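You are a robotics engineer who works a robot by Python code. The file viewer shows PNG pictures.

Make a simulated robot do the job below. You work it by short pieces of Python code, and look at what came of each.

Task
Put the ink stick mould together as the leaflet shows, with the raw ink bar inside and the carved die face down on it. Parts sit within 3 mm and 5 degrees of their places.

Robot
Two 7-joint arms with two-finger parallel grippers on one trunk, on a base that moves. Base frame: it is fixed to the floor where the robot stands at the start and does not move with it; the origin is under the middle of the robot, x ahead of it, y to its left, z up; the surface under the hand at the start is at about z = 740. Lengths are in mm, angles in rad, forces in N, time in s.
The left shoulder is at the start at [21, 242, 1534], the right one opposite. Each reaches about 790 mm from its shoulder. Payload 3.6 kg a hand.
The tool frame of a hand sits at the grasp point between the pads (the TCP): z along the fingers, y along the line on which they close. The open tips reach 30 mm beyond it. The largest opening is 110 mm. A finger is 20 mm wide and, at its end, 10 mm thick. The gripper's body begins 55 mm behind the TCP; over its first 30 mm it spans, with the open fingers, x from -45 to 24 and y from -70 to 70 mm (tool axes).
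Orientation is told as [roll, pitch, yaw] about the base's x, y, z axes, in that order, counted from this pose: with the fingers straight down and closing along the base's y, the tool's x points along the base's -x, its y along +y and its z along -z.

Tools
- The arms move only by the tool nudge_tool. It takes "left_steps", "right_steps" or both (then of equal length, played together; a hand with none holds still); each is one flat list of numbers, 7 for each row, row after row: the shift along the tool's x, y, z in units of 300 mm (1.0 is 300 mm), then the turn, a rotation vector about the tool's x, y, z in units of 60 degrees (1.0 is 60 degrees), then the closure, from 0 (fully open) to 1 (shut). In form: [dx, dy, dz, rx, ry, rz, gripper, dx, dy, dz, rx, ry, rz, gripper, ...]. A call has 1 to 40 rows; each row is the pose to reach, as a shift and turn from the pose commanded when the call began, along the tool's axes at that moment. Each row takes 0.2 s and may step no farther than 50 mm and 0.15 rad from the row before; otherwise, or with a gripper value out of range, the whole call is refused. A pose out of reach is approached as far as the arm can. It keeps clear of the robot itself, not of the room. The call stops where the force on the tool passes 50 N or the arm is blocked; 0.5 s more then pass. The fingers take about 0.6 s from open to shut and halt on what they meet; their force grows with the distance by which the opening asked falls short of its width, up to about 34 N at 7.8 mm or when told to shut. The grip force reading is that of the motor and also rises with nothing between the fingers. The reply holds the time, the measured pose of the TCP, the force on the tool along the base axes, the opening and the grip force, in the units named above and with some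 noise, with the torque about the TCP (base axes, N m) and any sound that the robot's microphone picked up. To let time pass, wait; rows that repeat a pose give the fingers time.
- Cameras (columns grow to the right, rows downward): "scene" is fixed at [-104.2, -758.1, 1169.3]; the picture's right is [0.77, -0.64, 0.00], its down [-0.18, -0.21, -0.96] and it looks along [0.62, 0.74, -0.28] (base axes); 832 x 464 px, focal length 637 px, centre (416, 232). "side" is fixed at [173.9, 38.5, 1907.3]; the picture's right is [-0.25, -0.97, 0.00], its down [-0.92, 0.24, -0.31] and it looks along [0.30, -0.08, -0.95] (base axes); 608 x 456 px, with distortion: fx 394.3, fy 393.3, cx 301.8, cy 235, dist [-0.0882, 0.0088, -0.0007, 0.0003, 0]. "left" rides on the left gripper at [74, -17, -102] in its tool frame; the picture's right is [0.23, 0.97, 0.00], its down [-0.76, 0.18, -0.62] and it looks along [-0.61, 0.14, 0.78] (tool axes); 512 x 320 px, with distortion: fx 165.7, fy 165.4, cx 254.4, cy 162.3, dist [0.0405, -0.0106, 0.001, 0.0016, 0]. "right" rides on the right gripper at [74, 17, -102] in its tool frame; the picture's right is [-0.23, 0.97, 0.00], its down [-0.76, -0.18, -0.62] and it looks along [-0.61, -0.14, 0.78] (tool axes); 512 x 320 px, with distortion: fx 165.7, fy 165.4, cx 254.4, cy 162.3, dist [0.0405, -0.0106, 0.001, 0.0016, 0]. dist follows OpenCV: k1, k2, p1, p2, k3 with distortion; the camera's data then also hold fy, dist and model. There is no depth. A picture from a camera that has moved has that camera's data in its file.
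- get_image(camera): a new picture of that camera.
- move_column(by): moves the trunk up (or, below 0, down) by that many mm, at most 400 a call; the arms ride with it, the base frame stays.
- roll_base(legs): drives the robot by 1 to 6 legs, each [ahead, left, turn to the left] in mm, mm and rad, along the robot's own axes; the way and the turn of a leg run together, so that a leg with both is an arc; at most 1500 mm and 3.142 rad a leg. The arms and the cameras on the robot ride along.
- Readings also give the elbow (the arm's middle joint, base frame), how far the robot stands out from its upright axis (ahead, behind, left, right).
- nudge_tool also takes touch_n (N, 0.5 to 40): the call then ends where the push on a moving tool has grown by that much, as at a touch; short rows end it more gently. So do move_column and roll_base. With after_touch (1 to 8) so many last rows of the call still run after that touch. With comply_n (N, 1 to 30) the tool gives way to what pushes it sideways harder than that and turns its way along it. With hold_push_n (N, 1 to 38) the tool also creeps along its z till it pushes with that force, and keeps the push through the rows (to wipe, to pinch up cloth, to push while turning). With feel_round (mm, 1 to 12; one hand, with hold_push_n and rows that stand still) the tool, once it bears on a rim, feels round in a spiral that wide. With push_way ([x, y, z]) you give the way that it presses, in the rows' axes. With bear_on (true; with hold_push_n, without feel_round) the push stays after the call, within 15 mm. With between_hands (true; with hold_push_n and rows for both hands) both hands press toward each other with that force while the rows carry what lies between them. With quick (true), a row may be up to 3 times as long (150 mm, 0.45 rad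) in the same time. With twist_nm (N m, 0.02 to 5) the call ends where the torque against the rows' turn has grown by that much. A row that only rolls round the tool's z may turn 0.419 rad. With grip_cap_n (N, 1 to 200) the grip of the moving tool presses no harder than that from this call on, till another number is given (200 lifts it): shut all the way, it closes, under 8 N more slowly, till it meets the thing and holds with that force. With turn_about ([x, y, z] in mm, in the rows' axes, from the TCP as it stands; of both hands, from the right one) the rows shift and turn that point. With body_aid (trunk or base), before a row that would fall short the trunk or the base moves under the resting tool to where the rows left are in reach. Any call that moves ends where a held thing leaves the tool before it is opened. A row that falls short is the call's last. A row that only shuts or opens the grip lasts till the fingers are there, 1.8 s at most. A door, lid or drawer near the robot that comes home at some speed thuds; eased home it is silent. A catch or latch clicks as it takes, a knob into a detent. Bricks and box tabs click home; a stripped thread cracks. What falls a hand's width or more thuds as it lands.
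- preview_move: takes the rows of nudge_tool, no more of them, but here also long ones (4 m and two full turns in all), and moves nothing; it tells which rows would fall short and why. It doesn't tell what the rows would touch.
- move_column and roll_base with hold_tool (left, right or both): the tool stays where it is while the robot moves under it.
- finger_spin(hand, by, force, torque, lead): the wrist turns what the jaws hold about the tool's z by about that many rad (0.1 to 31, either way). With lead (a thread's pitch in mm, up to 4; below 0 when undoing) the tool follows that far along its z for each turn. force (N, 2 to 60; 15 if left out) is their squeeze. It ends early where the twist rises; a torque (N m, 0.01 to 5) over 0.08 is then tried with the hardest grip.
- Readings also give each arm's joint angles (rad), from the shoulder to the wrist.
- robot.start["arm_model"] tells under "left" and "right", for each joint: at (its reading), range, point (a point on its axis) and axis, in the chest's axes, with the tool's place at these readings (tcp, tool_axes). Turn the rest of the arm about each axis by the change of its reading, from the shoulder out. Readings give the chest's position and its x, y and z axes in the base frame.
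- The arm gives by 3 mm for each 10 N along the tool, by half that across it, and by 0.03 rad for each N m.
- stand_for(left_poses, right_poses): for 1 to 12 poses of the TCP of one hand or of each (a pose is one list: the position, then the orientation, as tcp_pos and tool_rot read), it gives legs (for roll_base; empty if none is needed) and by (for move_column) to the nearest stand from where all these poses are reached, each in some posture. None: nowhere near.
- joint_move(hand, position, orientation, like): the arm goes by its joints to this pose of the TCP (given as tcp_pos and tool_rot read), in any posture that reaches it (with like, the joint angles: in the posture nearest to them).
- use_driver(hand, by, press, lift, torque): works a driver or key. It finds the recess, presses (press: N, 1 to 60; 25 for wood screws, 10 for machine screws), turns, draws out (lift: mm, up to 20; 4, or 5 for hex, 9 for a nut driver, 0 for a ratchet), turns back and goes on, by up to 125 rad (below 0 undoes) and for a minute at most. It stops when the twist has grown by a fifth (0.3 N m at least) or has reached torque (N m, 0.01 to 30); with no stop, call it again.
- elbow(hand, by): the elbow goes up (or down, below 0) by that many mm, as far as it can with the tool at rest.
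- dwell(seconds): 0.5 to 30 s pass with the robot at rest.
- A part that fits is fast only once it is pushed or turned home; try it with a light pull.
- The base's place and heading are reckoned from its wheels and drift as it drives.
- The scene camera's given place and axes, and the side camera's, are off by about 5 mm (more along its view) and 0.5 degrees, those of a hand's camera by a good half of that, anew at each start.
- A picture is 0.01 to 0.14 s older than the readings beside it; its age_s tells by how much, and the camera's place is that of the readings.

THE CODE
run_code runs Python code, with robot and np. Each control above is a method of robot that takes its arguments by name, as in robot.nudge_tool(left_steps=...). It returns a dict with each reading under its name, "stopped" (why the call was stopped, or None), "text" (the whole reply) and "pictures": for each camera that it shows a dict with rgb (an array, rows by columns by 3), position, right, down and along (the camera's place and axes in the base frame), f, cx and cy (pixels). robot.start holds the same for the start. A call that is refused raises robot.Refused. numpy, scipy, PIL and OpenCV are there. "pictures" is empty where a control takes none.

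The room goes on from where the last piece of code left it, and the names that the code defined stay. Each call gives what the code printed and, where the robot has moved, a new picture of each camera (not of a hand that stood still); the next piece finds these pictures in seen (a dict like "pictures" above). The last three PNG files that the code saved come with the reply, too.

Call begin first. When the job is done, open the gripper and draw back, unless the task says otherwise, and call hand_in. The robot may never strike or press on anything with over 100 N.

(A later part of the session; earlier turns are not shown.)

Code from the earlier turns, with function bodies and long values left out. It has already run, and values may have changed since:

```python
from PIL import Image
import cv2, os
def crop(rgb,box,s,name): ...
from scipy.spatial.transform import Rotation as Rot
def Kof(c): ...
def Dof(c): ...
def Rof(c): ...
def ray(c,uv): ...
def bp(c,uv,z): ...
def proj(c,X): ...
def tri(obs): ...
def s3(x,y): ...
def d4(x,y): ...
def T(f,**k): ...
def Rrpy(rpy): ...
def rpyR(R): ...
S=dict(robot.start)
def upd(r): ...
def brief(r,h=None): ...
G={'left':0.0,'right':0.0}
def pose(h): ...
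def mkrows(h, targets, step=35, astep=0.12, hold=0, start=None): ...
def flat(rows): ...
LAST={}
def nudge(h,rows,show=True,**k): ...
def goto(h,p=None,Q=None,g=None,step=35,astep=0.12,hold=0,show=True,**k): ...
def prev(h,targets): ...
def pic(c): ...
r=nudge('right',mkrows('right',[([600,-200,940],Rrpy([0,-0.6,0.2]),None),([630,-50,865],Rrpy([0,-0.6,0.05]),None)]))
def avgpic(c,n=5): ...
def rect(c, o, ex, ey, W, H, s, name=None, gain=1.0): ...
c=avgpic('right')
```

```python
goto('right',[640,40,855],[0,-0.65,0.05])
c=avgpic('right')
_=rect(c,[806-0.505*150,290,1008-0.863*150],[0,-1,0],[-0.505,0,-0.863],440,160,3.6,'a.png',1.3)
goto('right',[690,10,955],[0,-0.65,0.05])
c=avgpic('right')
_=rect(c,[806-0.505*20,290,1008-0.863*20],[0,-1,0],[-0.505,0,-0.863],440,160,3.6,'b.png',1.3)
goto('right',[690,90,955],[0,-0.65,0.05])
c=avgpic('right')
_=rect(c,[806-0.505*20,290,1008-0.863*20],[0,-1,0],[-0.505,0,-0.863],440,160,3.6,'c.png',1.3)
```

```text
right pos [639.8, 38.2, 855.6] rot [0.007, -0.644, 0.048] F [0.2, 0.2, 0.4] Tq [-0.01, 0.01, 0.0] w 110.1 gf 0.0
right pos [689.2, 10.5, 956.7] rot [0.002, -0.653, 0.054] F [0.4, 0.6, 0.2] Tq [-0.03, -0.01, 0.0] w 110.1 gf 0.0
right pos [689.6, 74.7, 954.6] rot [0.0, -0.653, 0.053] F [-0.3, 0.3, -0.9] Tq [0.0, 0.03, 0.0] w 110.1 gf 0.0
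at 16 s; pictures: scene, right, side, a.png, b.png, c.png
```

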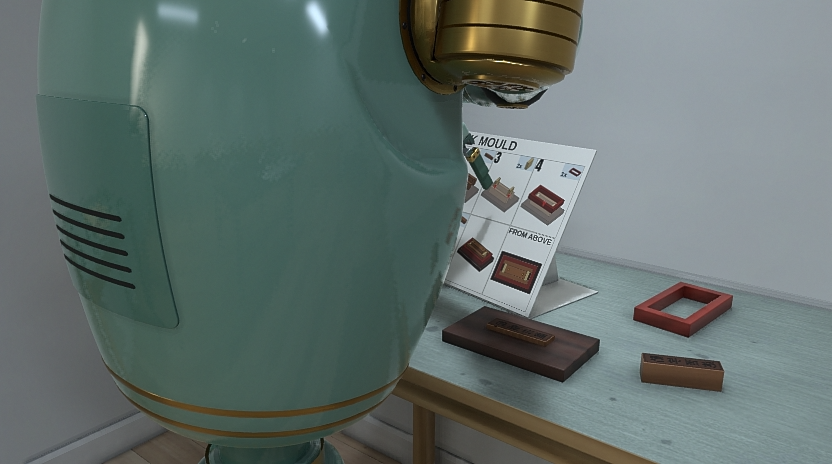

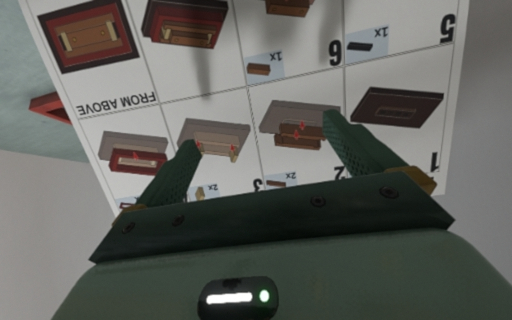

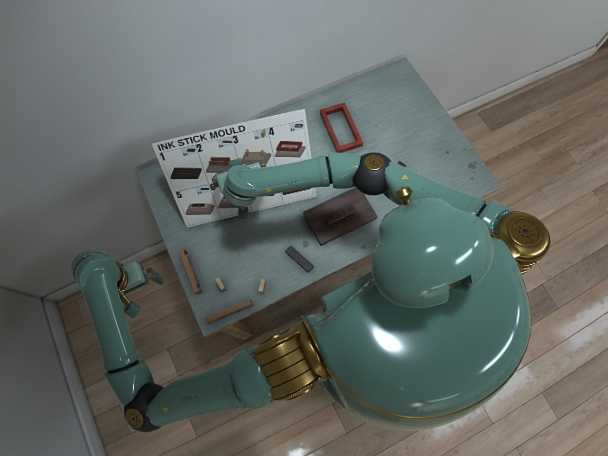

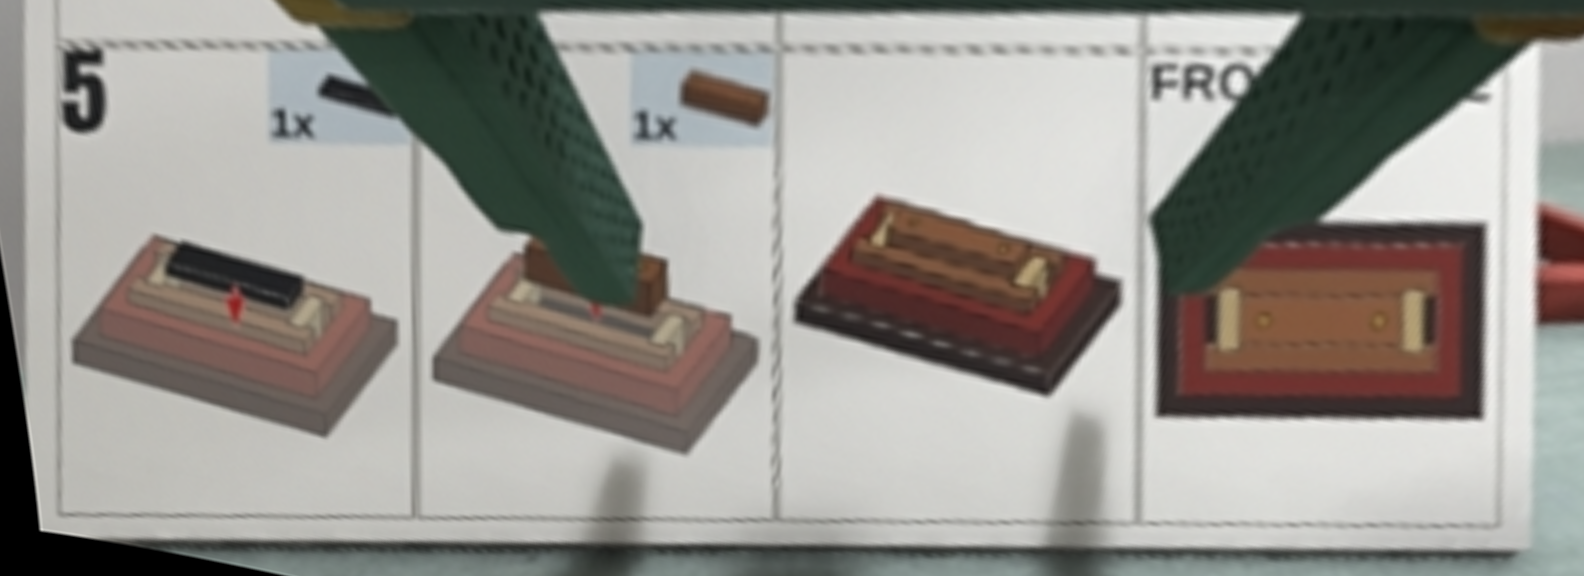

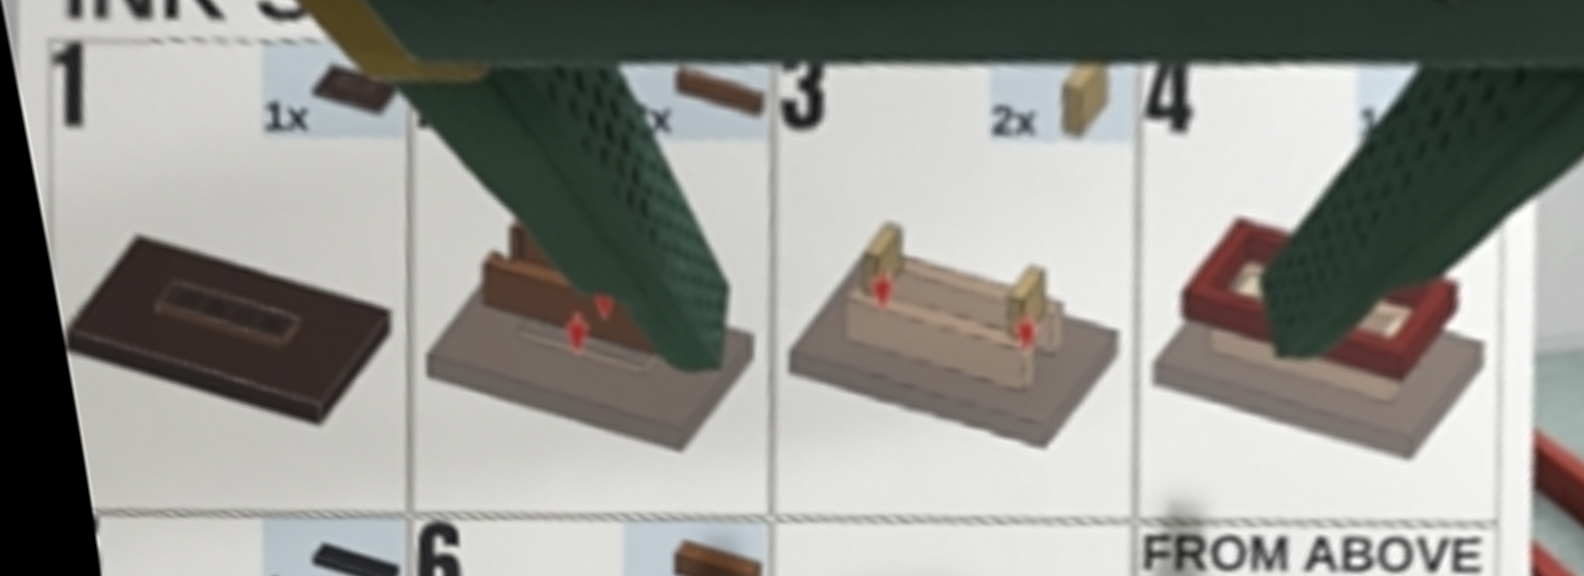

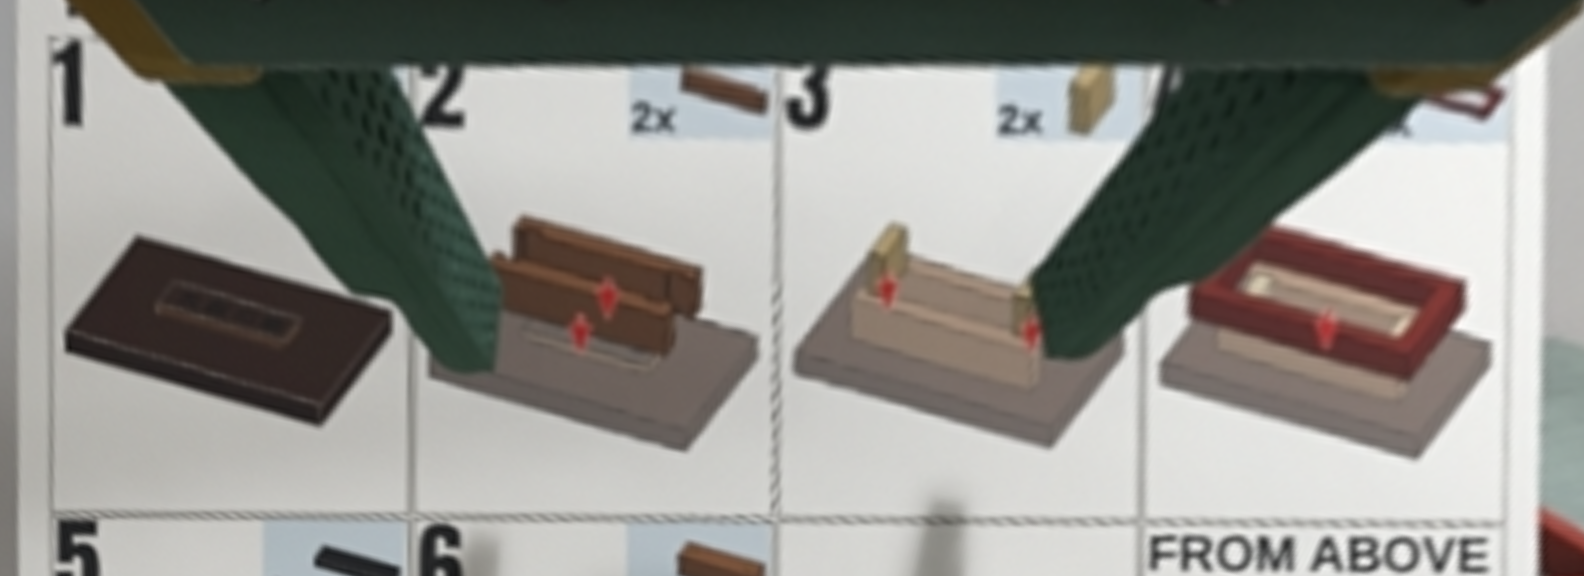

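```python
r=nudge('right',mkrows('right',[([620,-40,950],Rrpy([0,-0.6,0.1]),None),([570,-187,900],Rrpy([0,0,0.22]),None)]))
print(S['right_joint angles'],S['right_elbow'],S['chest position'])
for y in (1.0,1.79,-0.6,-1.35):
    print(y);prev('right',[([570,-187,830],[0,0,y])])
for y in (0.22,1.79,-0.6,-1.35):
    print('L',y);prev('left',[([500,100,900],[0,0,0.2]),([570,-187,830],[0,0,y])])
```

```text
right pos [571.1, -184.5, 899.3] rot [-0.002, -0.002, 0.217] F [-0.4, 0.4, -0.8] Tq [0.0, -0.01, 0.0] w 110.1 gf 0.1
[1.709, 0.436, -1.909, 1.955, -2.14, 1.494, -2.047] [587.4, -459.6, 1184.3] [211.0, -180.3, 1195.4]
1.0
3 rows: every row is in reach
1.79
6 rows: right hand would fall short: row 6 (row 6: joint 3, 7 at its end (1 is at the shoulder); short by 13.0 mm and 0.314 rad; another posture of the arm reaches the last pose; with body_aid the robot looks for a place from which the rows are in reach)
-0.6
3 rows: every row is in reach
-1.35
6 rows: every row is in reach
L 0.22
8 rows: left hand would fall short: row 7, 8 (row 7: the arm would meet the other arm; short by 19.0 mm and 0.0 rad; the last pose is in reach with the trunk moved by -200.0 mm; with body_aid the robot looks for a place from which the rows are in reach)
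L 1.79
10 rows: left hand would fall short: row 9, 10 (row 9: the arm would meet the other arm; short by 42.0 mm and 0.227 rad; the last pose is in reach with the trunk moved by -250.0 mm; with body_aid the robot looks for a place from which the rows are in reach)
L -0.6
8 rows: left hand would fall short: row 7, 8 (row 7: the arm would meet the other arm; short by 19.0 mm and 0.052 rad; the last pose is in reach with the trunk moved by -250.0 mm; with body_aid the robot looks for a place from which the rows are in reach)
L -1.35
10 rows: left hand would fall short: row 9, 10 (row 9: the arm would meet the other arm; short by 43.0 mm and 0.227 rad; the last pose is in reach with the trunk moved by -250.0 mm; with body_aid the robot looks for a place from which the rows are in reach)
at 18 s; pictures: scene, right, side
```

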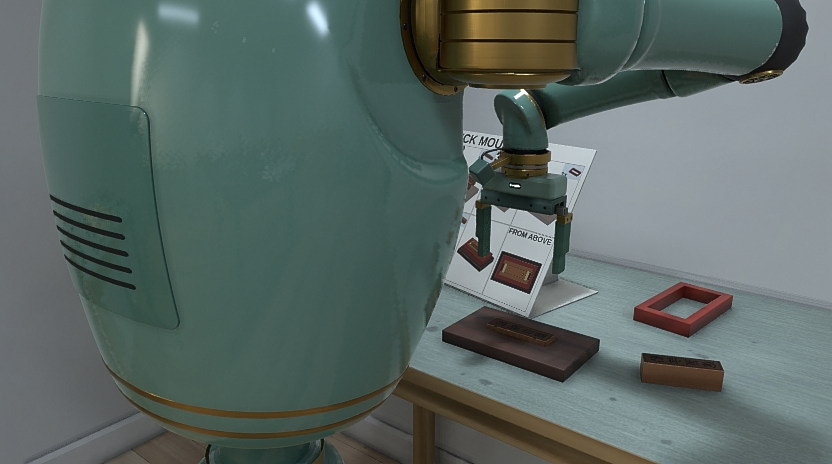

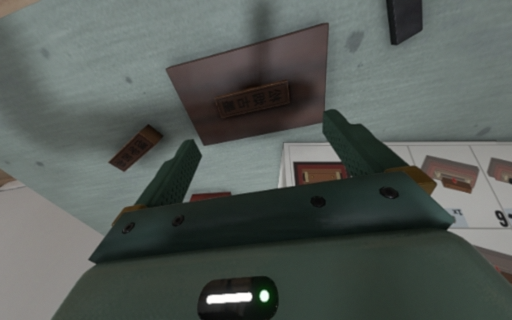

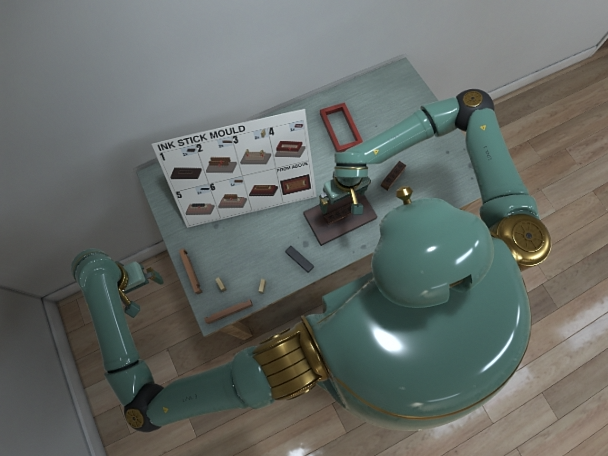

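```python
V={}
def view(h,name,n=4):
    c=avgpic(h,n); c['hand']=h
    r=upd(robot.dwell(seconds=0.5)); c['tcp']=np.array(r[h+'_tcp_pos']);c['rot']=np.array(r[h+'_tool_rot']);c['w']=r[h+'_gripper_width']
    V[name]=c; return c
def mosaic(names,name,gain=1.5,s=1,cols=3,rows=(0,220)):
    ims=[np.clip(V[n]['rgb'][rows[0]:rows[1]]*gain,0,255).astype(np.uint8) for n in names]
    while len(ims)%cols: ims.append(ims[0]*0)
    m=np.vstack([np.hstack(ims[i:i+cols]) for i in range(0,len(ims),cols)])
    Image.fromarray(cv2.resize(m,None,fx=s,fy=s,interpolation=cv2.INTER_CUBIC)).save(name)
L=[('rb0',[570,-187,825],[0,0,0.22]),('rb1',[590,-215,830],[0,0,0.22]),('rb2',[570,-187,825],[0,0,1.1]),('rb3',[570,-187,825],[0,0,-0.6]),('rb4',[570,-187,825],[0,0,-1.35]),('rb5',[570,-215,870],[0,0,-1.35])]
for n,p,q in L:
    goto('right',p,q); view('right',n)
mosaic([l[0] for l in L],'a.png')
```

```text
right pos [567.4, -188.7, 826.9] rot [-0.002, 0.001, 0.22] F [0.4, 0.3, 0.6] Tq [-0.01, -0.03, 0.03] w 110.1 gf 0.1
right pos [589.8, -213.7, 830.4] rot [-0.002, 0.002, 0.221] F [0.2, 0.0, -0.6] Tq [-0.01, 0.0, -0.02] w 110.1 gf 0.1
right pos [569.6, -188.0, 821.6] rot [-0.001, -0.004, 1.1] F [0.2, -0.3, 0.2] Tq [0.02, -0.04, 0.0] w 110.1 gf 0.0
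right pos [569.8, -186.7, 826.1] rot [0.001, 0.007, -0.605] F [-0.2, 0.1, -0.3] Tq [0.03, 0.02, 0.02] w 110.1 gf 0.1
right pos [570.0, -186.9, 826.5] rot [0.0, -0.005, -1.351] F [0.5, 0.1, 0.5] Tq [0.01, -0.01, -0.03] w 110.1 gf 0.1
right pos [568.2, -214.3, 868.5] rot [-0.002, 0.005, -1.348] F [0.5, -1.1, 0.1] Tq [0.03, 0.03, -0.01] w 110.1 gf 0.2
at 31 s; pictures: scene, right, side, a.png
```

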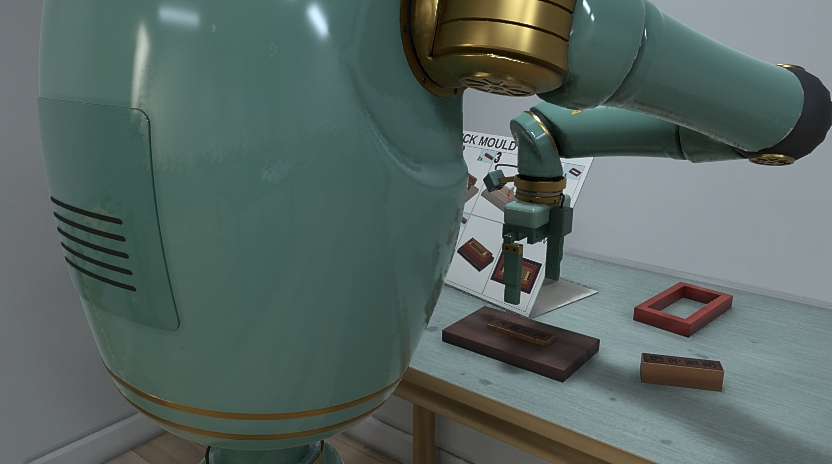

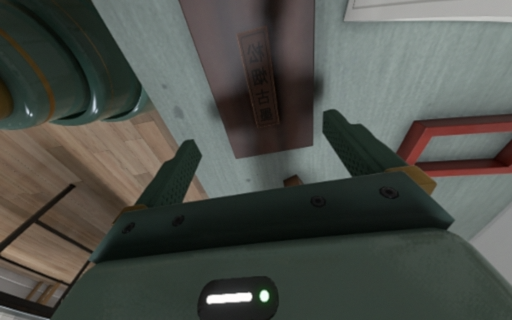

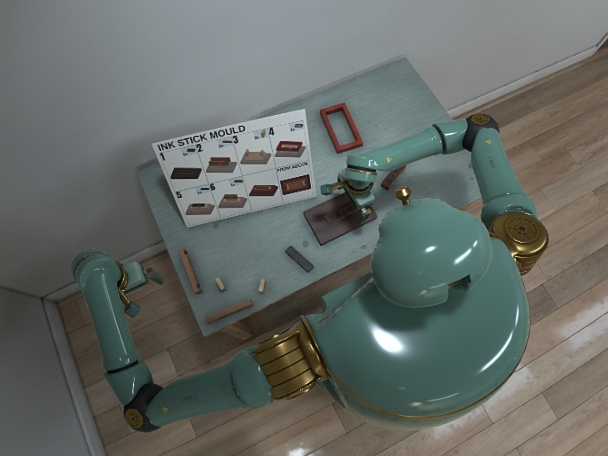

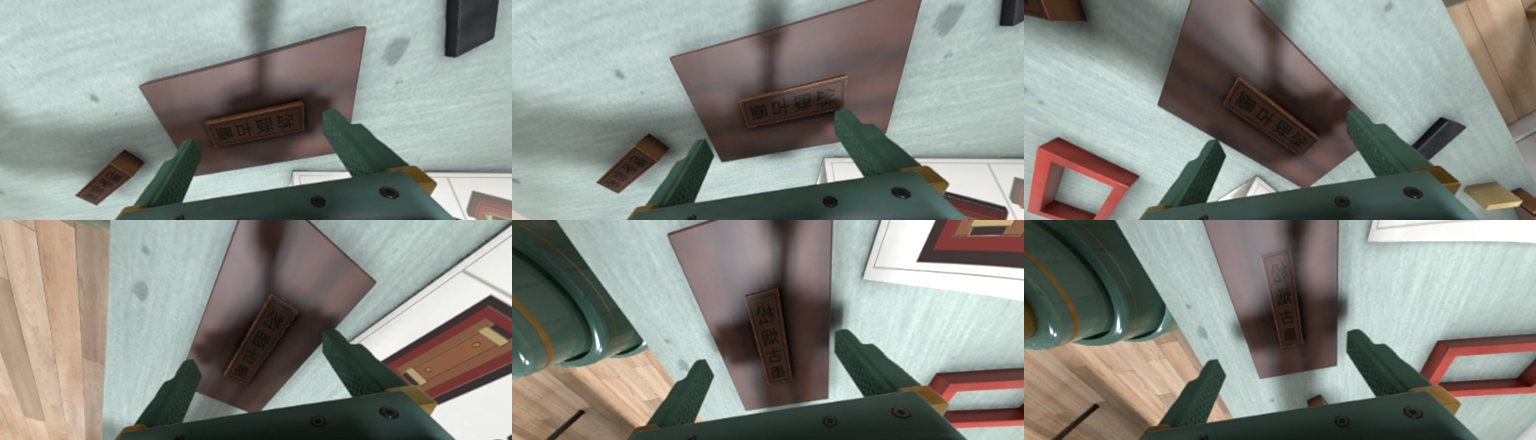

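```python
from scipy.optimize import least_squares
from scipy.ndimage import map_coordinates, gaussian_filter1d
PR={}
for k in('left','right','scene','side'):
    for j in range(6): PR[f'{k}.c{j}']=0.
def cam(c,pr=None):
    pr=PR if pr is None else pr
    k=c['hand'];d=np.array([pr[f'{k}.c{j}'] for j in range(6)])
    R=Rof(c);u,_,vt=np.linalg.svd(R);R=u@vt
    o=dict(c);o['position']=np.array(c['position'])+R.T@d[:3]
    R2=Rot.from_rotvec(d[3:]*0.001).as_matrix()@R
    o['right'],o['down'],o['along']=R2
    return o
def pj(c,X):
    Y=(np.asarray(X,float)-c['position'])@Rof(c).T
    z=np.maximum(Y[...,2],1e-3)
    x=Y[...,0]/z;y=Y[...,1]/z;k1,k2,p1,p2,k3=Dof(c);r2=x*x+y*y;f=1+k1*np.minimum(r2,4)+k2*np.minimum(r2,4)**2
    return np.stack([(x*f+2*p1*x*y+p2*(r2+2*x*x))*c['f']+c['cx'],(y*f+p1*(r2+2*y*y)+2*p2*x*y)*c.get('fy',c['f'])+c['cy']],-1)
def Rz(a): return np.array([[np.cos(a),-np.sin(a),0],[np.sin(a),np.cos(a),0],[0,0,1]])
# a box: (origin, R, lo, hi)
OBJ={}
def simple(n,z0):
    def f(pr,c=None):
        zz=z0(pr)
        return [(np.array([pr[n+'.x'],pr[n+'.y'],0]),Rz(pr[n+'.a']),np.array([-pr[n+'.W']/2,-pr[n+'.L']/2,zz]),np.array([pr[n+'.W']/2,pr[n+'.L']/2,zz+pr[n+'.H']]))]
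    return f
def setp(n,**k):
    for a,b in k.items(): PR[n+'.'+a]=float(b)
def getp(n): return {k.split('.')[1]:round(v,4 if k.endswith('.a') else 2) for k,v in PR.items() if k.startswith(n+'.')}
def gboxes(c):
    if 'tcp' not in c: return []
    Q=Rrpy(c['rot']);w=c['w']/2;o=c['tcp']
    return [(o,Q,np.array([-13,w-2.5,-60.]),np.array([13,w+14,33.])),(o,Q,np.array([-13,-w-14,-60.]),np.array([13,-w+2.5,33.])),
            (o,Q,np.array([-13,w-2.5,-60.]),np.array([13,w+21,3.])),(o,Q,np.array([-13,-w-21,-60.]),np.array([13,-w+2.5,3.])),
            (o,Q,np.array([-45,-80,-140.]),np.array([27,80,-52.]))]
def occl(C,X,boxes,eps=0.6):
    m=np.zeros(len(X),bool)
    for o,R,lo,hi in boxes:
        a=(C-o)@R;d=(X-C)@R;Ln=np.linalg.norm(d,axis=1)
        with np.errstate(divide='ignore',invalid='ignore'):
            t1=(lo+0.05-a)/d;t2=(hi-0.05-a)/d
        tn=np.minimum(t1,t2).max(1);tf=np.maximum(t1,t2).min(1)
        m|=(tn<tf)&(tf>0)&(tn<1-eps/Ln)
    return m
EDG=[(ax,s1,s2) for ax in range(3) for s1 in(0,1) for s2 in(0,1)]
def epts(box,e,t):
    o,R,lo,hi=box;ax,s1,s2=e;a1,a2=[i for i in range(3) if i!=ax]
    p=np.zeros((len(t),3));p[:,ax]=lo[ax]+(hi[ax]-lo[ax])*t;p[:,a1]=(lo,hi)[s1][a1];p[:,a2]=(lo,hi)[s2][a2]
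    return o+p@R.T
def evis(box,e,C):
    o,R,lo,hi=box;ax,s1,s2=e;a1,a2=[i for i in range(3) if i!=ax];a=(C-o)@R
    v=lambda i,s:(a[i]>hi[i]) if s else (a[i]<lo[i])
    return v(a1,s1),v(a2,s2)
def samples(c,names,others=(),flt=None,sp=2.5):
    cc=cam(c);C=cc['position'];out=[]
    allb=[b for n in list(names)+list(others) for b in OBJ[n](PR,c)]
    H,W=c['rgb'].shape[:2]
    for n in names:
        for bi,box in enumerate(OBJ[n](PR,c)):
            for e in EDG:
                v1,v2=evis(box,e,C)
                if not(v1 or v2): continue
                if flt and not flt(n,bi,e,v1,v2): continue
                ends=pj(cc,epts(box,e,np.linspace(0,1,9)));Lp=min(np.linalg.norm(np.diff(ends,axis=0),axis=1).sum(),600)
                if Lp<5: continue
                t=np.linspace(2/Lp,1-2/Lp,max(2,int(Lp/sp)));X=epts(box,e,t);uv=pj(cc,X)
                ok=~occl(C,X,allb+gboxes(c))&(uv[:,0]>5)&(uv[:,0]<W-6)&(uv[:,1]>4)&(uv[:,1]<H-5)&(((X-C)@cc['along'])>20)
                if ok.sum()<1: continue
                t=t[ok];uv=uv[ok];d=pj(cc,epts(box,e,t+1e-3))-uv;d/=np.linalg.norm(d,axis=1)[:,None]
                out.append(dict(n=n,bi=bi,e=e,t=t,uv=uv,d=d,nr=np.stack([-d[:,1],d[:,0]],1)))
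    return out
def search(c,s,rng,thr):
    img=np.asarray(c['rgb'],float);k=np.arange(-rng-1,rng+1.01,0.25)
    pr=0
    for tt in(-1,0,1):
        q=s['uv'][:,None,:]+k[None,:,None]*s['nr'][:,None,:]+tt*s['d'][:,None,:]
        pr=pr+np.stack([map_coordinates(img[...,ch],[q[...,1],q[...,0]],order=1,mode='nearest') for ch in range(3)],-1)/3
    g=np.linalg.norm(gaussian_filter1d(pr,2.0,axis=1,order=1,mode='nearest')*4,axis=-1)
    sc_=g*np.exp(-0.5*(k/(rng*0.9))**2)
    ismax=np.zeros_like(g,bool);ismax[:,1:-1]=(g[:,1:-1]>=g[:,:-2])&(g[:,1:-1]>g[:,2:]);ismax[:,np.abs(k)>rng]=False
    sc_=np.where(ismax,sc_,0);i=np.clip(sc_.argmax(1),1,len(k)-2);ar=np.arange(len(i))
    a,b,d=g[ar,i-1],g[ar,i],g[ar,i+1];off=k[i]+0.25*0.5*(a-d)/np.minimum(a-2*b+d,-1e-9)
    ok=(sc_[ar,i]>0)&(b>thr)
    s=dict(s);s['m']=(s['uv']+off[:,None]*s['nr'])[ok];s['t']=s['t'][ok];s['nr']=s['nr'][ok];s['g']=b[ok]
    return s
def fit(views,names,free,others=(),rngs=(6,4,2.5,1.5),thr=4,flt=None,prior=None,verbose=True):
    for rng in rngs:
        D=[(V[v],[x for x in(search(V[v],s,rng,thr) for s in samples(V[v],names,others,flt)) if len(x['t'])]) for v in views]
        def res(x,split=False):
            pr=dict(PR);pr.update(zip(free,x));o=[]
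            for c,ss in D:
                cc=cam(c,pr);B={n:OBJ[n](pr,c) for n in names}
                if not ss: o.append(np.zeros(0));continue
                X=np.vstack([epts(B[s['n']][s['bi']],s['e'],s['t']) for s in ss])
                o.append(((pj(cc,X)-np.vstack([s['m'] for s in ss]))*np.vstack([s['nr'] for s in ss])).sum(1))
            if split: return o
            if prior: o.append(np.array([(pr[k]-m)/sg for k,(m,sg) in prior.items()]))
            return np.concatenate(o)
        x0=np.array([PR[k] for k in free])
        sol=least_squares(res,x0,loss='soft_l1',f_scale=0.3,x_scale=[0.01 if k.split('.')[1] in('a','rx','ry','rz') else 1 for k in free],max_nfev=25)
        PR.update(zip(free,map(float,sol.x)))
    if verbose:
        print('resid',{v:(len(o),round(float(np.median(np.abs(o))),2)) for v,o in zip(views,res(sol.x,True)) if len(o)})
    return D
def overlay(v,names,others=(),s=4,pad=14,gain=1.6,box=None,flt=None,draw=True):
    c=V[v];ss=samples(c,names,others,flt,sp=2)
    H,W=c['rgb'].shape[:2]
    if box is None:
        U=np.vstack([x['uv'] for x in ss]);box=(max(0,int(U[:,0].min()-pad)),max(0,int(U[:,1].min()-pad)),min(W,int(U[:,0].max()+pad)),min(H,int(U[:,1].max()+pad)))
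    im=np.asarray(c['rgb'],np.float32)[box[1]:box[3],box[0]:box[2]]
    im=np.clip(255*(im/255)**(1/gain),0,255)
    im=np.clip(cv2.resize(im,None,fx=s,fy=s,interpolation=cv2.INTER_CUBIC),0,255).astype(np.uint8)
    if draw:
      for x in ss:
        for u in x['uv']: cv2.circle(im,(int(round((u[0]-box[0]+.5)*s-.5)),int(round((u[1]-box[1]+.5)*s-.5))),1,(0,255,255),-1)
    return im
def sheet(ims,name,maxw=1700):
    rows=[];cur=[];w=0
    for im in ims:
        if cur and w+im.shape[1]>maxw: rows.append(cur);cur=[];w=0
        cur.append(im);w+=im.shape[1]+4
    rows.append(cur)
    Wt=max(sum(i.shape[1]+4 for i in r_) for r_ in rows);Ht=sum(max(i.shape[0] for i in r_)+4 for r_ in rows)
    o=np.zeros((Ht,Wt,3),np.uint8);y=0
    for r_ in rows:
        x=0
        for i in r_: o[y:y+i.shape[0],x:x+i.shape[1]]=i;x+=i.shape[1]+4
        y+=max(i.shape[0] for i in r_)+4
    Image.fromarray(o).save(name)
PR['tab.z']=743.
setp('base',x=570,y=-187,a=0.224,W=118,L=197,H=18);OBJ['base']=simple('base',lambda p:p['tab.z'])
OBJ['plate']=lambda pr,c=None:[(np.array([pr['base.x'],pr['base.y'],0]),Rz(pr['base.a']),np.array([-pr['plate.W']/2,-pr['plate.L']/2,pr['tab.z']+pr['base.H']]),np.array([pr['plate.W']/2,pr['plate.L']/2,pr['tab.z']+pr['base.H']+pr['plate.H']]))]
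setp('plate',W=26,L=92,H=6)
RB=[l[0] for l in L]
sheet([overlay(v,['base','plate'],s=2) for v in RB],'a.png')
```

```text
at 31 s; pictures: a.png
```

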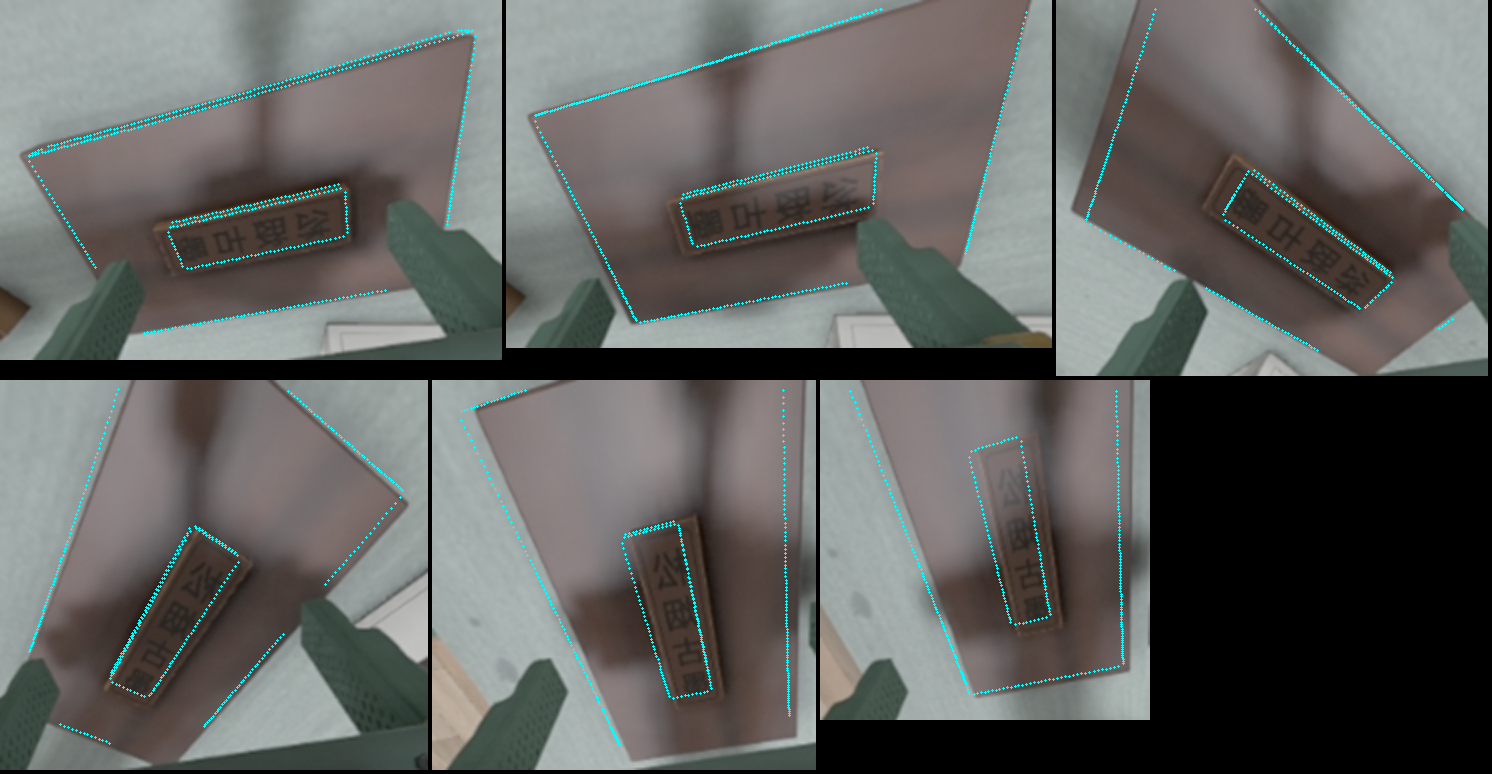

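```python
sil=lambda n,bi,e,v1,v2: v1!=v2
fit(RB,['base'],['base.x','base.y','base.a','base.W','base.L','tab.z'],rngs=(10,6,4),flt=sil,thr=8)
print(getp('base'),PR['tab.z'])
cp=lambda h:{f'{h}.c{j}':(0,(3 if j<3 else 6)) for j in range(6)}
fit(RB,['base'],['base.x','base.y','base.a','base.W','base.L','tab.z']+list(cp('right')),rngs=(4,3,2),flt=sil,thr=8,prior=cp('right'))
print(getp('base'),PR['tab.z'],getp('right'))
sheet([overlay(v,['base','plate'],s=2) for v in RB],'a.png')
def fingerpic(v,name,box=(130,95,400,200),s=6):
    c=V[v];cc=cam(c);im=overlay(v,[],box=box,s=s,gain=2.0)
    Q=Rrpy(c['rot']);w=c['w']/2
    for sg in(1,-1):
        b=(c['tcp'],Q,np.array([-10,min(sg*w,sg*(w+10)),-10]),np.array([10,max(sg*w,sg*(w+10)),30]))
        for e in EDG:
            if any(evis(b,e,cc['position'])):
                for u in pj(cc,epts(b,e,np.linspace(0,1,12))): cv2.circle(im,(int((u[0]-box[0]+.5)*s),int((u[1]-box[1]+.5)*s)),1,(255,255,0),-1)
    Image.fromarray(im).save(name)
fingerpic('rb5','b.png')
```

```text
resid {'rb0': (203, 0.23), 'rb1': (210, 0.22), 'rb2': (158, 1.23), 'rb3': (147, 0.16), 'rb4': (118, 0.15), 'rb5': (147, 1.04)}
{'x': 575.28, 'y': -189.01, 'a': 0.2069, 'W': 126.73, 'L': 209.96, 'H': 18.0} 733.8323396570894
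resid {'rb0': (202, 0.17), 'rb1': (211, 0.09), 'rb2': (161, 0.13), 'rb3': (147, 0.31), 'rb4': (136, 0.49), 'rb5': (165, 0.12)}
{'x': 573.59, 'y': -191.18, 'a': 0.2363, 'W': 120.52, 'L': 200.67, 'H': 18.0} 739.6911971614251 {'c0': -2.79, 'c1': 0.08, 'c2': 3.62, 'c3': -0.05, 'c4': -12.77, 'c5': 26.06}
at 31 s; pictures: a.png, b.png
```

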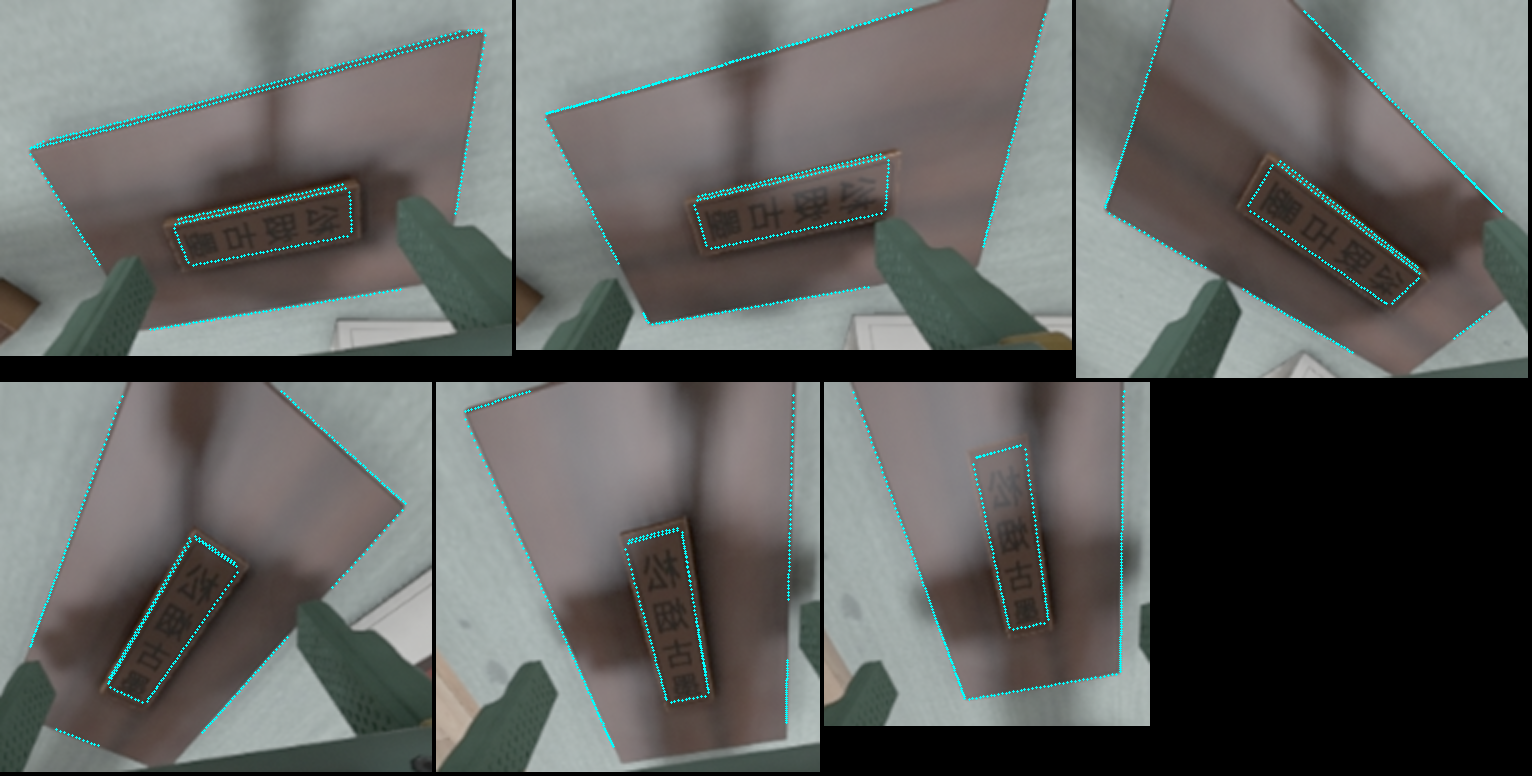

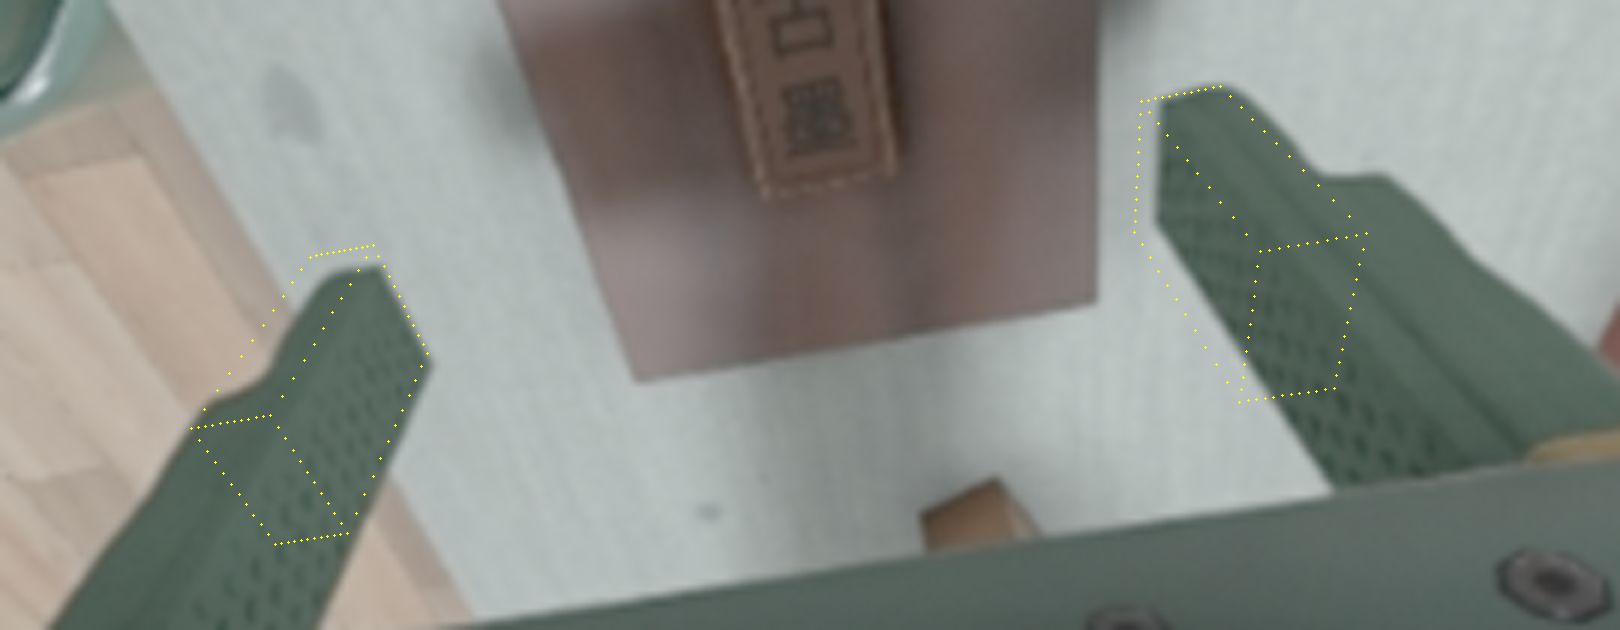

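```python
PR['fing.hw']=10.;PR['fing.z']=30.;PR['fing.dw']=0.
def fing(pr,c):
    Q=Rrpy(c['rot']);w=c['w']/2+pr['fing.dw'];hw=pr['fing.hw']
    return [(c['tcp'],Q,np.array([-hw,w,-25]),np.array([hw,w+8,pr['fing.z']])),(c['tcp'],Q,np.array([-hw,-w-8,-25]),np.array([hw,-w,pr['fing.z']]))]
OBJ['fing']=fing
_samples=samples
def samples(c,names,others=(),flt=None,sp=2.5):
    out=_samples(c,[n for n in names if n!='fing'],others,flt,sp)
    if 'fing' in names and 'tcp' in c:
        cc=cam(c)
        for bi,box in enumerate(fing(PR,c)):
            s=0 if bi==0 else 1
            for e,t in (((2,0,s),np.linspace(0.05,0.92,12)),((0,s,1),np.linspace(0.15,0.85,8)),((1,1,1),np.linspace(0.25,0.75,4))):
                uv=pj(cc,epts(box,e,t));d=pj(cc,epts(box,e,t+1e-3))-uv;d/=np.linalg.norm(d,axis=1)[:,None]
                out.append(dict(n='fing',bi=bi,e=e,t=t,uv=uv,d=d,nr=np.stack([-d[:,1],d[:,0]],1)))
    return out
for j in range(6): PR[f'right.c{j}']=0.
fit(RB,['fing'],list(cp('right')),rngs=(4,3,2),thr=6,prior=cp('right'))
print(getp('right'))
fingerpic('rb5','b.png')
fit(RB,['base'],['base.x','base.y','base.a','base.W','base.L','tab.z'],rngs=(6,4),flt=sil,thr=8)
print(getp('base'),PR['tab.z'])
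D=fit(RB,['base','fing'],['base.x','base.y','base.a','base.W','base.L','tab.z']+list(cp('right')),rngs=(4,3,2),flt=sil,thr=8,prior=cp('right'))
print(getp('base'),PR['tab.z'],getp('right'))
def edgeres(D):
    for c,ss in D:
        cc=cam(c)
        print([(s['n'][0]+str(s['bi']),''.join(map(str,s['e'])),round(float(np.median(((pj(cc,epts(OBJ[s['n']](PR,c)[s['bi']],s['e'],s['t']))-s['m'])*s['nr']).sum(1))),2)) for s in ss])
edgeres(D)
fingerpic('rb5','c.png')
```

```text
resid {'rb0': (22, 0.71), 'rb1': (33, 0.2), 'rb2': (27, 0.27), 'rb3': (27, 0.42), 'rb4': (37, 0.14), 'rb5': (24, 1.75)}
{'c0': 0.82, 'c1': 0.47, 'c2': 1.26, 'c3': -1.11, 'c4': 1.89, 'c5': 6.17}
resid {'rb0': (199, 0.34), 'rb1': (195, 0.17), 'rb2': (157, 1.18), 'rb3': (145, 0.31), 'rb4': (127, 0.16), 'rb5': (146, 0.69)}
{'x': 575.41, 'y': -189.93, 'a': 0.2113, 'W': 125.04, 'L': 205.46, 'H': 18.0} 735.2894864809522
resid {'rb0': (218, 0.2), 'rb1': (245, 0.18), 'rb2': (199, 0.14), 'rb3': (196, 0.44), 'rb4': (187, 0.3), 'rb5': (190, 0.18)}
{'x': 573.63, 'y': -191.18, 'a': 0.2338, 'W': 119.93, 'L': 199.71, 'H': 18.0} 738.0826961551558 {'c0': -3.0, 'c1': -0.41, 'c2': 6.04, 'c3': -4.02, 'c4': -12.56, 'c5': 22.71}
[('b0', '001', -0.09), ('b0', '011', -0.14), ('b0', '100', 0.1), ('b0', '111', 0.44), ('b0', '200', 0.41), ('b0', '201', -0.14), ('f0', '200', 1.93), ('f0', '001', 0.1), ('f1', '201', 0.61), ('f1', '111', -1.42)]
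[('b0', '001', -0.15), ('b0', '011', 0.32), ('b0', '100', -0.19), ('b0', '111', 0.05), ('b0', '200', 0.16), ('f0', '200', -1.7), ('f0', '001', 0.39), ('f0', '111', 2.18), ('f1', '201', 0.19), ('f1', '011', -0.02), ('f1', '111', -0.73)]
[('b0', '001', 0.17), ('b0', '011', 0.2), ('b0', '100', 0.02), ('b0', '111', -0.01), ('f0', '200', 1.66), ('f0', '001', -1.3), ('f0', '111', 2.2), ('f1', '201', -0.3), ('f1', '011', 0.06), ('f1', '111', -0.25)]
[('b0', '001', -0.29), ('b0', '011', -0.64), ('b0', '101', 0.4), ('b0', '111', 0.37), ('f0', '200', -1.19), ('f0', '001', 1.02), ('f1', '201', 0.37), ('f1', '011', 0.35), ('f1', '111', -0.87)]
[('b0', '011', 1.35), ('b0', '101', -0.2), ('b0', '111', -0.33), ('f0', '200', 0.96), ('f0', '001', -0.63), ('f1', '201', 0.01), ('f1', '011', -0.65), ('f1', '111', -0.0)]
[('b0', '001', -0.15), ('b0', '101', 0.12), ('b0', '111', 0.16), ('f0', '001', -1.72), ('f0', '111', 0.49), ('f1', '201', -1.96), ('f1', '011', -0.93)]
at 31 s; pictures: b.png, c.png
```

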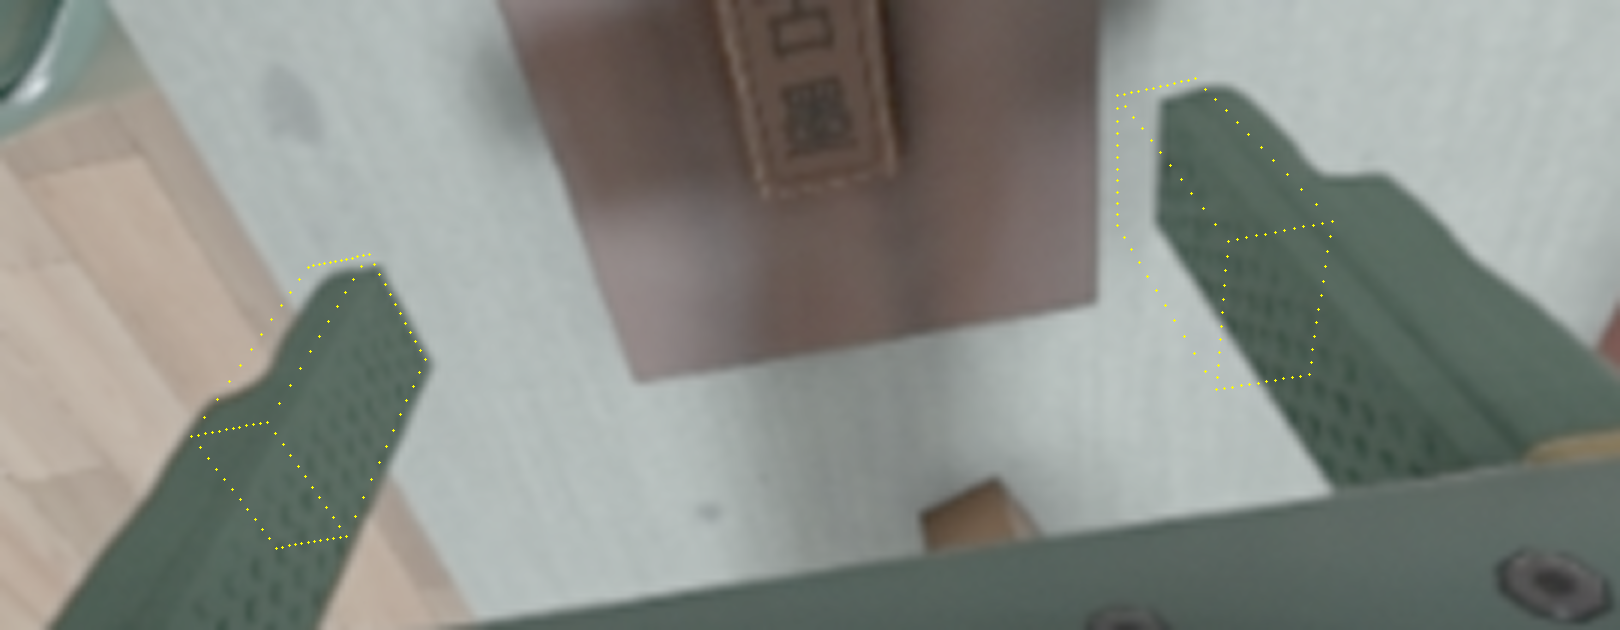

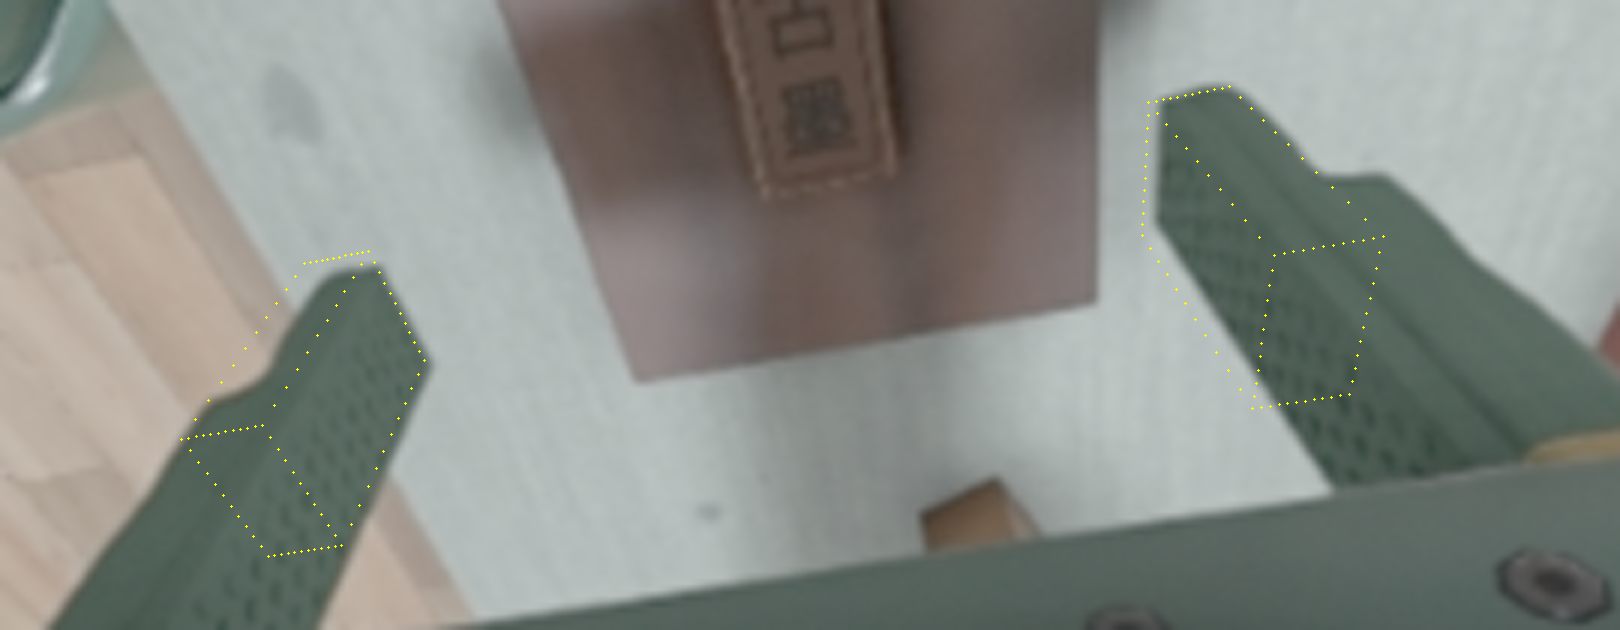

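```python
np.set_printoptions(precision=3)
for v in RB:
    c=V[v];Q=Rrpy(c['rot']);print(v,c['tcp'],c['rot'],Q.T@(c['position']-c['tcp']),(Rof(c)@Q)[2],(Rof(c)@Q)[0])
for i in range(5):
    r=robot.get_image(camera='right');c=r['pictures']['right'];print(c['position'],c['along'],r.get('right_tcp_pos'))
print(r['text'])
for i in range(6):
    r=upd(robot.dwell(seconds=0.5));print(r['right_tcp_pos'],r['right_tool_rot'],r['right_joint angles'],r['chest position'],r['right_contact_force'])
print(r['text'])
```

```text
rb0 [ 568.7 -190.   827.6] [-0.002  0.001  0.22 ] [  74.973   17.359 -101.56 ] [-0.607 -0.14   0.782] [-0.225  0.974  0.   ]
rb1 [ 589.9 -213.5  830.5] [-0.004  0.001  0.22 ] [  73.739   16.262 -102.392] [-0.609 -0.138  0.781] [-0.225  0.974 -0.004]
rb2 [ 569.7 -187.9  821.6] [ 0.    -0.002  1.098] [  74.191   17.209 -103.749] [-0.609 -0.139  0.781] [-0.224  0.974 -0.002]
rb3 [ 569.7 -186.5  826. ] [ 0.004  0.008 -0.603] [  73.048   16.966 -102.052] [-0.607 -0.146  0.781] [-0.23   0.973  0.002]
rb4 [ 569.9 -187.   826.3] [ 0.001 -0.005 -1.349] [  73.993   17.929 -102.353] [-0.606 -0.144  0.782] [-0.229  0.973  0.001]
rb5 [ 568.2 -214.5  868.3] [-0.004  0.005 -1.348] [  72.485   17.738 -103.211] [-0.608 -0.139  0.782] [-0.226  0.974 -0.003]
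[ 570.  -140.4  971.5] [-0.005 -0.621 -0.784] None
[ 570.  -140.4  971.5] [-0.005 -0.621 -0.784] None
[ 570.  -140.4  971.5] [-0.005 -0.621 -0.784] None
[ 570.  -140.4  971.5] [-0.005 -0.621 -0.784] None
[ 570.  -140.4  971.5] [-0.005 -0.621 -0.784] None
taken
[568.1, -214.4, 868.3] [-0.004, 0.005, -1.348] [1.415, 0.569, -1.674, 1.993, -2.435, 1.723, -0.661] [211.8, -181.7, 1193.9] [0.0, -0.2, -0.9]
[568.1, -214.4, 868.3] [-0.004, 0.005, -1.348] [1.415, 0.569, -1.674, 1.993, -2.435, 1.723, -0.661] [211.8, -181.7, 1193.9] [0.7, -0.2, 0.2]
[568.1, -214.4, 868.3] [-0.004, 0.005, -1.348] [1.415, 0.569, -1.674, 1.993, -2.436, 1.723, -0.661] [211.8, -181.7, 1193.9] [0.0, 0.5, 0.4]
[568.2, -214.4, 868.3] [-0.004, 0.005, -1.348] [1.415, 0.569, -1.674, 1.993, -2.435, 1.723, -0.661] [211.8, -181.7, 1193.9] [-1.2, -0.8, -0.9]
[568.2, -214.4, 868.3] [-0.004, 0.005, -1.348] [1.415, 0.569, -1.674, 1.993, -2.435, 1.723, -0.661] [211.8, -181.7, 1193.9] [0.0, -0.4, -0.4]
[568.2, -214.4, 868.3] [-0.004, 0.005, -1.348] [1.415, 0.569, -1.674, 1.993, -2.436, 1.723, -0.661] [211.8, -181.7, 1193.9] [-0.1, 1.2, -0.3]
time: 33.9
left_tcp_pos: [443.8, 389.6, 970.4]
left_tool_rot: [0.0, 0.002, 0.201]
left_contact_force: [-0.3, -0.8, 0.1]
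left_mean force: [0.25, -0.11, -0.31]
left_torque: [0.01, -0.03, 0.01]
left_gripper_width: 110.0
left_gripper_force: 0.1
left_joint angles: [0.276, 1.183, 0.11, 1.792, 2.155, -2.412, 1.093]
left_elbow: [167.1, 352.2, 1079.5]
right_tcp_pos: [568.2, -214.4, 868.3]
right_tool_rot: [-0.004, 0.005, -1.348]
right_contact_force: [-0.1, 1.2, -0.3]
right_mean force: [0.22, -0.03, -0.19]
right_torque: [-0.02, -0.01, 0.0]
right_gripper_width: 110.1
right_gripper_force: 0.2
right_joint angles: [1.415, 0.569, -1.674, 1.993, -2.436, 1.723, -0.661]
right_elbow: [565.5, -500.6, 1105.5]
trunk travel left (down, up): [-307.0, 456.0]
robot x, y, heading: [161.1, -194.1, 0.204]
stands out: [466.0, 304.0, 599.0, 447.0]
chest position: [211.8, -181.7, 1193.9]
chest axes: [[0.97, 0.1974, -0.142], [-0.1994, 0.9799, -0.0002], [0.1391, 0.0285, 0.9899]]
at 34 s; pictures: scene, side
```

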